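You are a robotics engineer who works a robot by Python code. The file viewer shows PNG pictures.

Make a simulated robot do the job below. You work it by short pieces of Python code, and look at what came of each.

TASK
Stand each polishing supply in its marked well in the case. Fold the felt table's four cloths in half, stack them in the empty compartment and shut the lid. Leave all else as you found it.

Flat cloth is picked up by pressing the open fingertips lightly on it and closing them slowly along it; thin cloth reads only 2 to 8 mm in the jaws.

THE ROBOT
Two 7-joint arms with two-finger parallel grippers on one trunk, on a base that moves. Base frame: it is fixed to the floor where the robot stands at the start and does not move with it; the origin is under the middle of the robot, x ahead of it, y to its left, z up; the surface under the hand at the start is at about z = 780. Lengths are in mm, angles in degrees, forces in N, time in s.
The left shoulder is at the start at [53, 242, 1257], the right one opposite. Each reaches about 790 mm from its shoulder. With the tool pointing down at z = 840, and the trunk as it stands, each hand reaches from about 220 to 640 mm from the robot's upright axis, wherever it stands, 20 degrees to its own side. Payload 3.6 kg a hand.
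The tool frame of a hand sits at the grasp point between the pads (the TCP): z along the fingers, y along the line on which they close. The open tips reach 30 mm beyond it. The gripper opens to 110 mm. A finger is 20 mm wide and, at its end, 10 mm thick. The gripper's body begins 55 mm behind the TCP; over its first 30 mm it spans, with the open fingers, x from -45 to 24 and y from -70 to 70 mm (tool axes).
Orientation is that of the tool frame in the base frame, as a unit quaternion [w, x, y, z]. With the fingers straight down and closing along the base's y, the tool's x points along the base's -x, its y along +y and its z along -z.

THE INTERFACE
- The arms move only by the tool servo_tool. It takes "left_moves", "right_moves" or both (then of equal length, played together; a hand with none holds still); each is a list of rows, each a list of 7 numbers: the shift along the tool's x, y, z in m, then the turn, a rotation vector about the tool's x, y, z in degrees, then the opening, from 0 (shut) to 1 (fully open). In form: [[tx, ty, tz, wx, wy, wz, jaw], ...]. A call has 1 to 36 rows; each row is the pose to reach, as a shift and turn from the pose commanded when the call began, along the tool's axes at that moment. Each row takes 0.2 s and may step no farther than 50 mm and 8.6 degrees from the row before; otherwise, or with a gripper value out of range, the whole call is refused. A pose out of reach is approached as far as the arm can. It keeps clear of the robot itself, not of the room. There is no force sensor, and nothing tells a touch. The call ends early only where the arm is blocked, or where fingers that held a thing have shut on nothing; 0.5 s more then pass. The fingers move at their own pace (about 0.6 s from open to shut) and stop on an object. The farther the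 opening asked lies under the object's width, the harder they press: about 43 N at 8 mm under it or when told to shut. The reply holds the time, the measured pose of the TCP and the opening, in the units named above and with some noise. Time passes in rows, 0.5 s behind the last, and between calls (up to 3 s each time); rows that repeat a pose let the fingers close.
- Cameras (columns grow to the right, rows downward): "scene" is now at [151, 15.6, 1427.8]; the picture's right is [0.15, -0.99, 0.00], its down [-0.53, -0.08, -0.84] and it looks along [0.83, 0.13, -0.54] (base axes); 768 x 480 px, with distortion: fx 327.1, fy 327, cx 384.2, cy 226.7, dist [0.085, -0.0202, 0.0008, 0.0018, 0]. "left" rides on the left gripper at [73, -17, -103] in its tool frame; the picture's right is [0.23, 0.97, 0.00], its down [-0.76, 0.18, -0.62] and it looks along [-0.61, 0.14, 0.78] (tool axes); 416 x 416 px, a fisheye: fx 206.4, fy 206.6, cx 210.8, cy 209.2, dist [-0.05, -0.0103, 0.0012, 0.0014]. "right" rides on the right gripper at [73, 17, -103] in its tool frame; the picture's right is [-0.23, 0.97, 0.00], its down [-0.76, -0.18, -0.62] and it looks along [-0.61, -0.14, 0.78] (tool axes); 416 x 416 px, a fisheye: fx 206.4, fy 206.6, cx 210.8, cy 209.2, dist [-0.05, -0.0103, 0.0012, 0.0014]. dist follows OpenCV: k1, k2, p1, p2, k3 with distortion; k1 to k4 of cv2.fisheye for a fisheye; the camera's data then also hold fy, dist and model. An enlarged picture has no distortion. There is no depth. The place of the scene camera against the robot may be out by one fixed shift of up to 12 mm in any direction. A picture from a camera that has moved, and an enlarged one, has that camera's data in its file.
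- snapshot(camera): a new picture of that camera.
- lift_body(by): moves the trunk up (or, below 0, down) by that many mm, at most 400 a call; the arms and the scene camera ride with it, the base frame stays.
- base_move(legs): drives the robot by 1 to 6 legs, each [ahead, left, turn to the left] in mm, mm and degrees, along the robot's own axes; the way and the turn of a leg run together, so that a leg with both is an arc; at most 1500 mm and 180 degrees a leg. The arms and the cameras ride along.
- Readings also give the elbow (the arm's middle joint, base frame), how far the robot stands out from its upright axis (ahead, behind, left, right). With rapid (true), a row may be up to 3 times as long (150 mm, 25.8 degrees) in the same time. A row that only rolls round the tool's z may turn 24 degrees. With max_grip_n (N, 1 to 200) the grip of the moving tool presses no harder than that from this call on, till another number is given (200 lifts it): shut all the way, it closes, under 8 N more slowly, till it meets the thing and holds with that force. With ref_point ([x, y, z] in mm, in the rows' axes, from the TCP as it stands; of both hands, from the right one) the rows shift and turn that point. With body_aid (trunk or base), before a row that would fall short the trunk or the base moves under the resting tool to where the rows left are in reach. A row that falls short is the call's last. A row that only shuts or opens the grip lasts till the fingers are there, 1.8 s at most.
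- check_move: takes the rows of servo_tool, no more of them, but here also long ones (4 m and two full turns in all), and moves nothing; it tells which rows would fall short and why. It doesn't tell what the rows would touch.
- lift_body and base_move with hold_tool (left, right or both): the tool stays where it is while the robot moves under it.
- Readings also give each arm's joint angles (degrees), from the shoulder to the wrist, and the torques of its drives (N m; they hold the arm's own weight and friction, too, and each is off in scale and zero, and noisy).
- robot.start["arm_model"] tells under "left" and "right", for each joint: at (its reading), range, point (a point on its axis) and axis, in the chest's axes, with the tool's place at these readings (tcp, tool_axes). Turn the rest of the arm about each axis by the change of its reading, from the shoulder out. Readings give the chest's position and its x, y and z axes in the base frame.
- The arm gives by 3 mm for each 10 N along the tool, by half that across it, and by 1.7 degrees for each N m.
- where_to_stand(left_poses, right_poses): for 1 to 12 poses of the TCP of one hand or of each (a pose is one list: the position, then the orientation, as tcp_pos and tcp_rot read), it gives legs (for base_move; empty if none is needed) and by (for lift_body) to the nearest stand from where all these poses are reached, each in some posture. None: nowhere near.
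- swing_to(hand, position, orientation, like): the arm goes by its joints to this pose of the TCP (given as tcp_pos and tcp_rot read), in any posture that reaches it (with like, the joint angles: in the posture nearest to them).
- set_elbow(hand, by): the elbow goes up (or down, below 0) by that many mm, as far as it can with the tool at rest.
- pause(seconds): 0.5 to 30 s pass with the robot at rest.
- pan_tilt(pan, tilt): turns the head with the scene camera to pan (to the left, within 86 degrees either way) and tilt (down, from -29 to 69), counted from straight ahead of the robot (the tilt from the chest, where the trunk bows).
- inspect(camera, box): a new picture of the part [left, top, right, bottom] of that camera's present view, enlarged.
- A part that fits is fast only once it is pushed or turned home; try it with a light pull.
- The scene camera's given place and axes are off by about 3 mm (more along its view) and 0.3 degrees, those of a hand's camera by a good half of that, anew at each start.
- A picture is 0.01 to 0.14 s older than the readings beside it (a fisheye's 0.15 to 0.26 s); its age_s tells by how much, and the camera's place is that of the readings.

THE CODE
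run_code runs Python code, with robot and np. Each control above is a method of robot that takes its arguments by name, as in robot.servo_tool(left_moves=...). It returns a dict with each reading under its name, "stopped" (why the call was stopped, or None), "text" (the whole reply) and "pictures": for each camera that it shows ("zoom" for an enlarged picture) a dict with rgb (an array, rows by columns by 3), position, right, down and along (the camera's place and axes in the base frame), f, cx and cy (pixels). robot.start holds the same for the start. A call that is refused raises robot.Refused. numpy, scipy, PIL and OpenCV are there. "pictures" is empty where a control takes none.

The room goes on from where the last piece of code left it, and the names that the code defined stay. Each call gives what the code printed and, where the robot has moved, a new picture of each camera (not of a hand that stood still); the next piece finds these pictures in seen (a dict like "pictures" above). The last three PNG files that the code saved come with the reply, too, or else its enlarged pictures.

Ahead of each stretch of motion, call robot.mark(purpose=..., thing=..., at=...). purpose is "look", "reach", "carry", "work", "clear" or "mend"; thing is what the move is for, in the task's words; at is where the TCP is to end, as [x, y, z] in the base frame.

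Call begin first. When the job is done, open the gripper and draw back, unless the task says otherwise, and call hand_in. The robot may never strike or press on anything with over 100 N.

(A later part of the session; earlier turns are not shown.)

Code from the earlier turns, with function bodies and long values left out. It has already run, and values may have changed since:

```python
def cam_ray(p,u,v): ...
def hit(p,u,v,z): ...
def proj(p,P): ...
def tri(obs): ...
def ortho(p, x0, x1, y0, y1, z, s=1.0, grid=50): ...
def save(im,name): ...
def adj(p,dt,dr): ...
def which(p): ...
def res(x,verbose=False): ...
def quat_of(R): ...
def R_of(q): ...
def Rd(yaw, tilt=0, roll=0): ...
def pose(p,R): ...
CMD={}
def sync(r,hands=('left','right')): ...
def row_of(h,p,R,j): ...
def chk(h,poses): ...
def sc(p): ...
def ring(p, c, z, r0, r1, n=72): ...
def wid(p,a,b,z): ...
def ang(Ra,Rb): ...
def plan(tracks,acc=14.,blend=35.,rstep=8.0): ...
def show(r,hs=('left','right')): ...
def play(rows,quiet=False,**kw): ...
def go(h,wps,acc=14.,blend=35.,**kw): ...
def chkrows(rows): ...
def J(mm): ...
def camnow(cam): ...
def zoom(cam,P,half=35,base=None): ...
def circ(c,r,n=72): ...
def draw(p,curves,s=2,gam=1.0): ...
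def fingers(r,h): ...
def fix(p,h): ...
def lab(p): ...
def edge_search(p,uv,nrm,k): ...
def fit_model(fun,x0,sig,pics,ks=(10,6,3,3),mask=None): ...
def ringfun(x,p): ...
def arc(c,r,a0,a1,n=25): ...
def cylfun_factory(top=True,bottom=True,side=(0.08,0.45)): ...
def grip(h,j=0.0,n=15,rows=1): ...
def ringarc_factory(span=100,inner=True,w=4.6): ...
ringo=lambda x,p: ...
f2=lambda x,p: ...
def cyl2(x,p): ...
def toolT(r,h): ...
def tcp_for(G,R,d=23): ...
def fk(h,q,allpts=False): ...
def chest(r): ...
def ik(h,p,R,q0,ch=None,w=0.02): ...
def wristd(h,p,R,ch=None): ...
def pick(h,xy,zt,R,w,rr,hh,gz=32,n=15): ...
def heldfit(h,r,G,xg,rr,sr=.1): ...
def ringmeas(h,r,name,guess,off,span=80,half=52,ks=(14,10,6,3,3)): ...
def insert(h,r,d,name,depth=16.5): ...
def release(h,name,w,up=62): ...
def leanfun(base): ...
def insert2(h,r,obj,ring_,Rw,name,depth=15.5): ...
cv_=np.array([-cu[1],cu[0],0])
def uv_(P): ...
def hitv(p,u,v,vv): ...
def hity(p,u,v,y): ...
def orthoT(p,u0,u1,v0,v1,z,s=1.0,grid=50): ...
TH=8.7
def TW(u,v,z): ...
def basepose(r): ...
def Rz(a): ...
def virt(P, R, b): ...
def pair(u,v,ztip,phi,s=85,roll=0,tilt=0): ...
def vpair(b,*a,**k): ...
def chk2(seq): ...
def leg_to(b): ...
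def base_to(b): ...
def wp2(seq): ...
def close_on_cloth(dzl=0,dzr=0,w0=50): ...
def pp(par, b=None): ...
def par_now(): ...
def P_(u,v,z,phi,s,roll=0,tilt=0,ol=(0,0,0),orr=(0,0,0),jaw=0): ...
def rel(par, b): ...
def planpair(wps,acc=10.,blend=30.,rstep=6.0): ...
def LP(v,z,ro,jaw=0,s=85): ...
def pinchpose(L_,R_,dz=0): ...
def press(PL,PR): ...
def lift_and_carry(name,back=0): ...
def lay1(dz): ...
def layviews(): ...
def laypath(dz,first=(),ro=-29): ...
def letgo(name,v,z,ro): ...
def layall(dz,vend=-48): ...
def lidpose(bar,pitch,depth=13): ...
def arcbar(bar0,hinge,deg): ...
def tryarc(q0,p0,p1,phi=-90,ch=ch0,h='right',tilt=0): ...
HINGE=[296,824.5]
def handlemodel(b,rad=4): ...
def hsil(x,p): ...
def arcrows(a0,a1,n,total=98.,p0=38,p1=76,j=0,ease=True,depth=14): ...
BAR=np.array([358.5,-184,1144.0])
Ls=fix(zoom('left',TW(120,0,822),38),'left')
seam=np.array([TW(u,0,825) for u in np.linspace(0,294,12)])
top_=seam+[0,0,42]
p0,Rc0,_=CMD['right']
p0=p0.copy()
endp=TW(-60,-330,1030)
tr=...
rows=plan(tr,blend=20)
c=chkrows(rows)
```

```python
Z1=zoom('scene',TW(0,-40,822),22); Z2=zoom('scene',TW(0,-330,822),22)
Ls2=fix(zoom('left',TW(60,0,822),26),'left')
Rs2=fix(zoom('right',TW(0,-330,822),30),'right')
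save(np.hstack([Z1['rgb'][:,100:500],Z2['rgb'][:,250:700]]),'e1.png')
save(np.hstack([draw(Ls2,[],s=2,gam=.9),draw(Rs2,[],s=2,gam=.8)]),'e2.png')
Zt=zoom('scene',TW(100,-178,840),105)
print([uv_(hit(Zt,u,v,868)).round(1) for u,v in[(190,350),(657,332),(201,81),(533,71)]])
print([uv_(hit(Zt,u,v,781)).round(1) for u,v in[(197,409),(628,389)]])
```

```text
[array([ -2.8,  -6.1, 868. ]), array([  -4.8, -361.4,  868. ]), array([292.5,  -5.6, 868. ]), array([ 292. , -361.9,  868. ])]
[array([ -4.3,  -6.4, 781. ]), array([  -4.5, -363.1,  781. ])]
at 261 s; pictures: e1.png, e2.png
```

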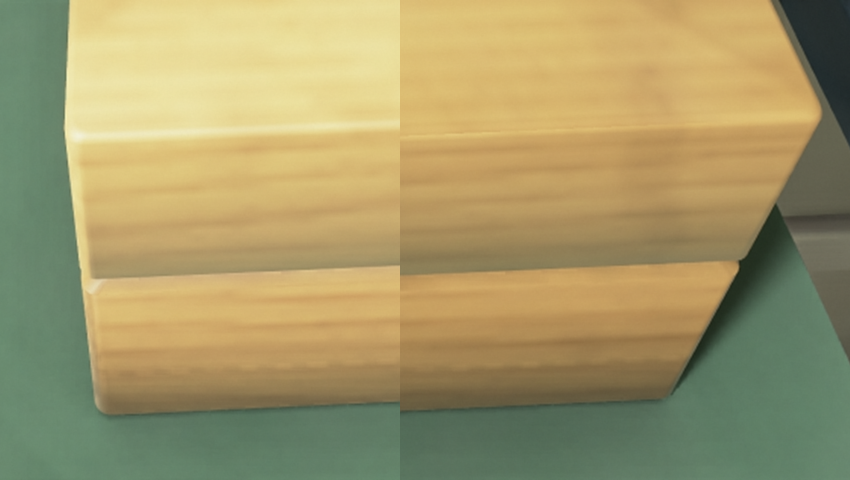

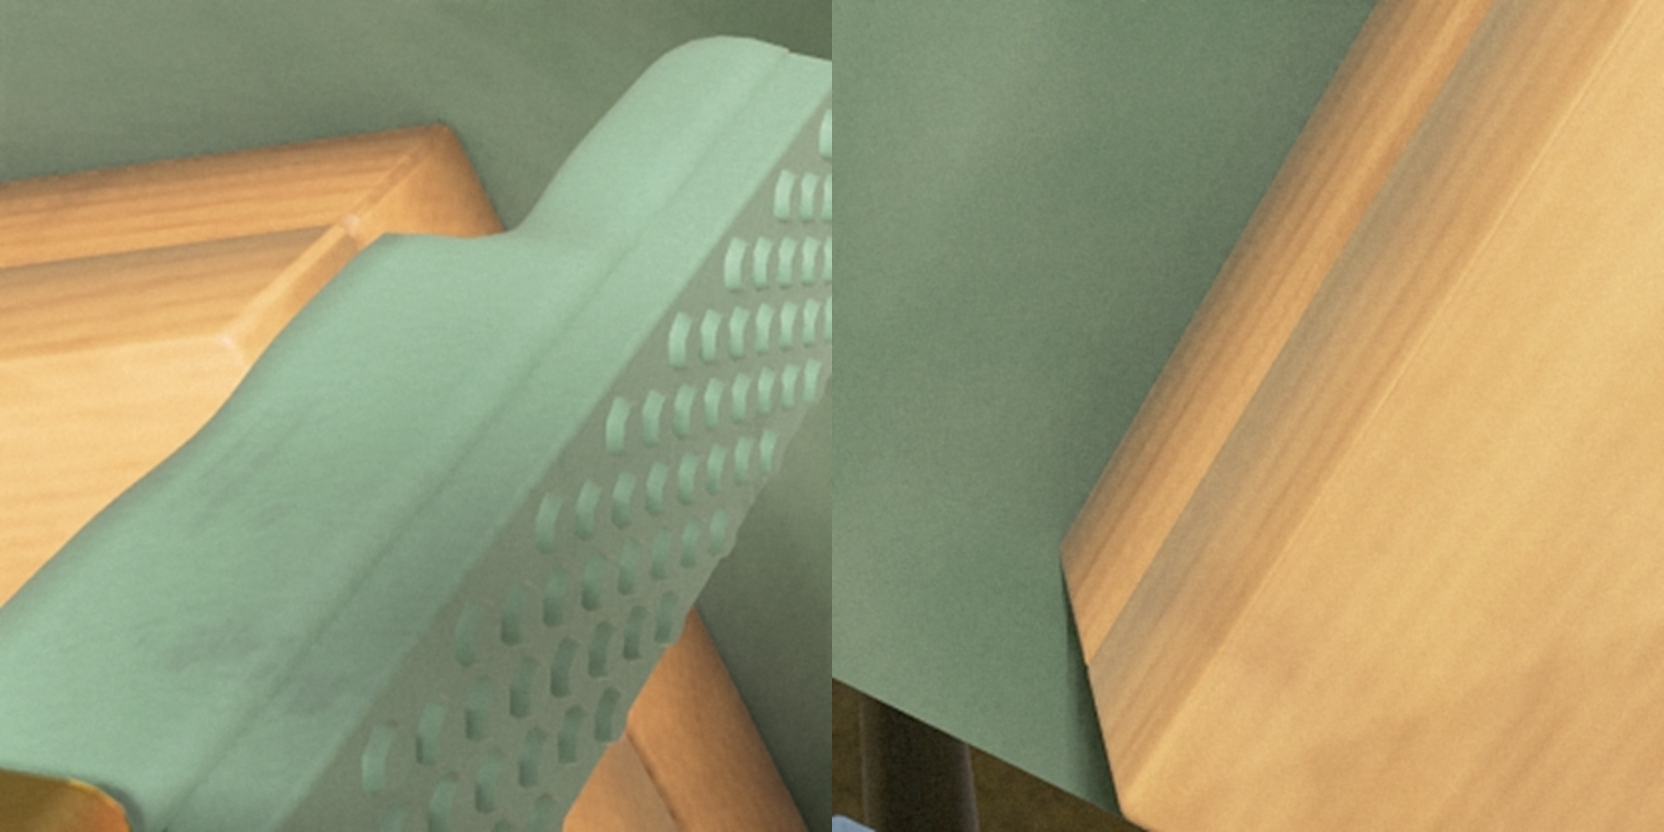

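Request:
hand_in()

```text
Handed in.
```

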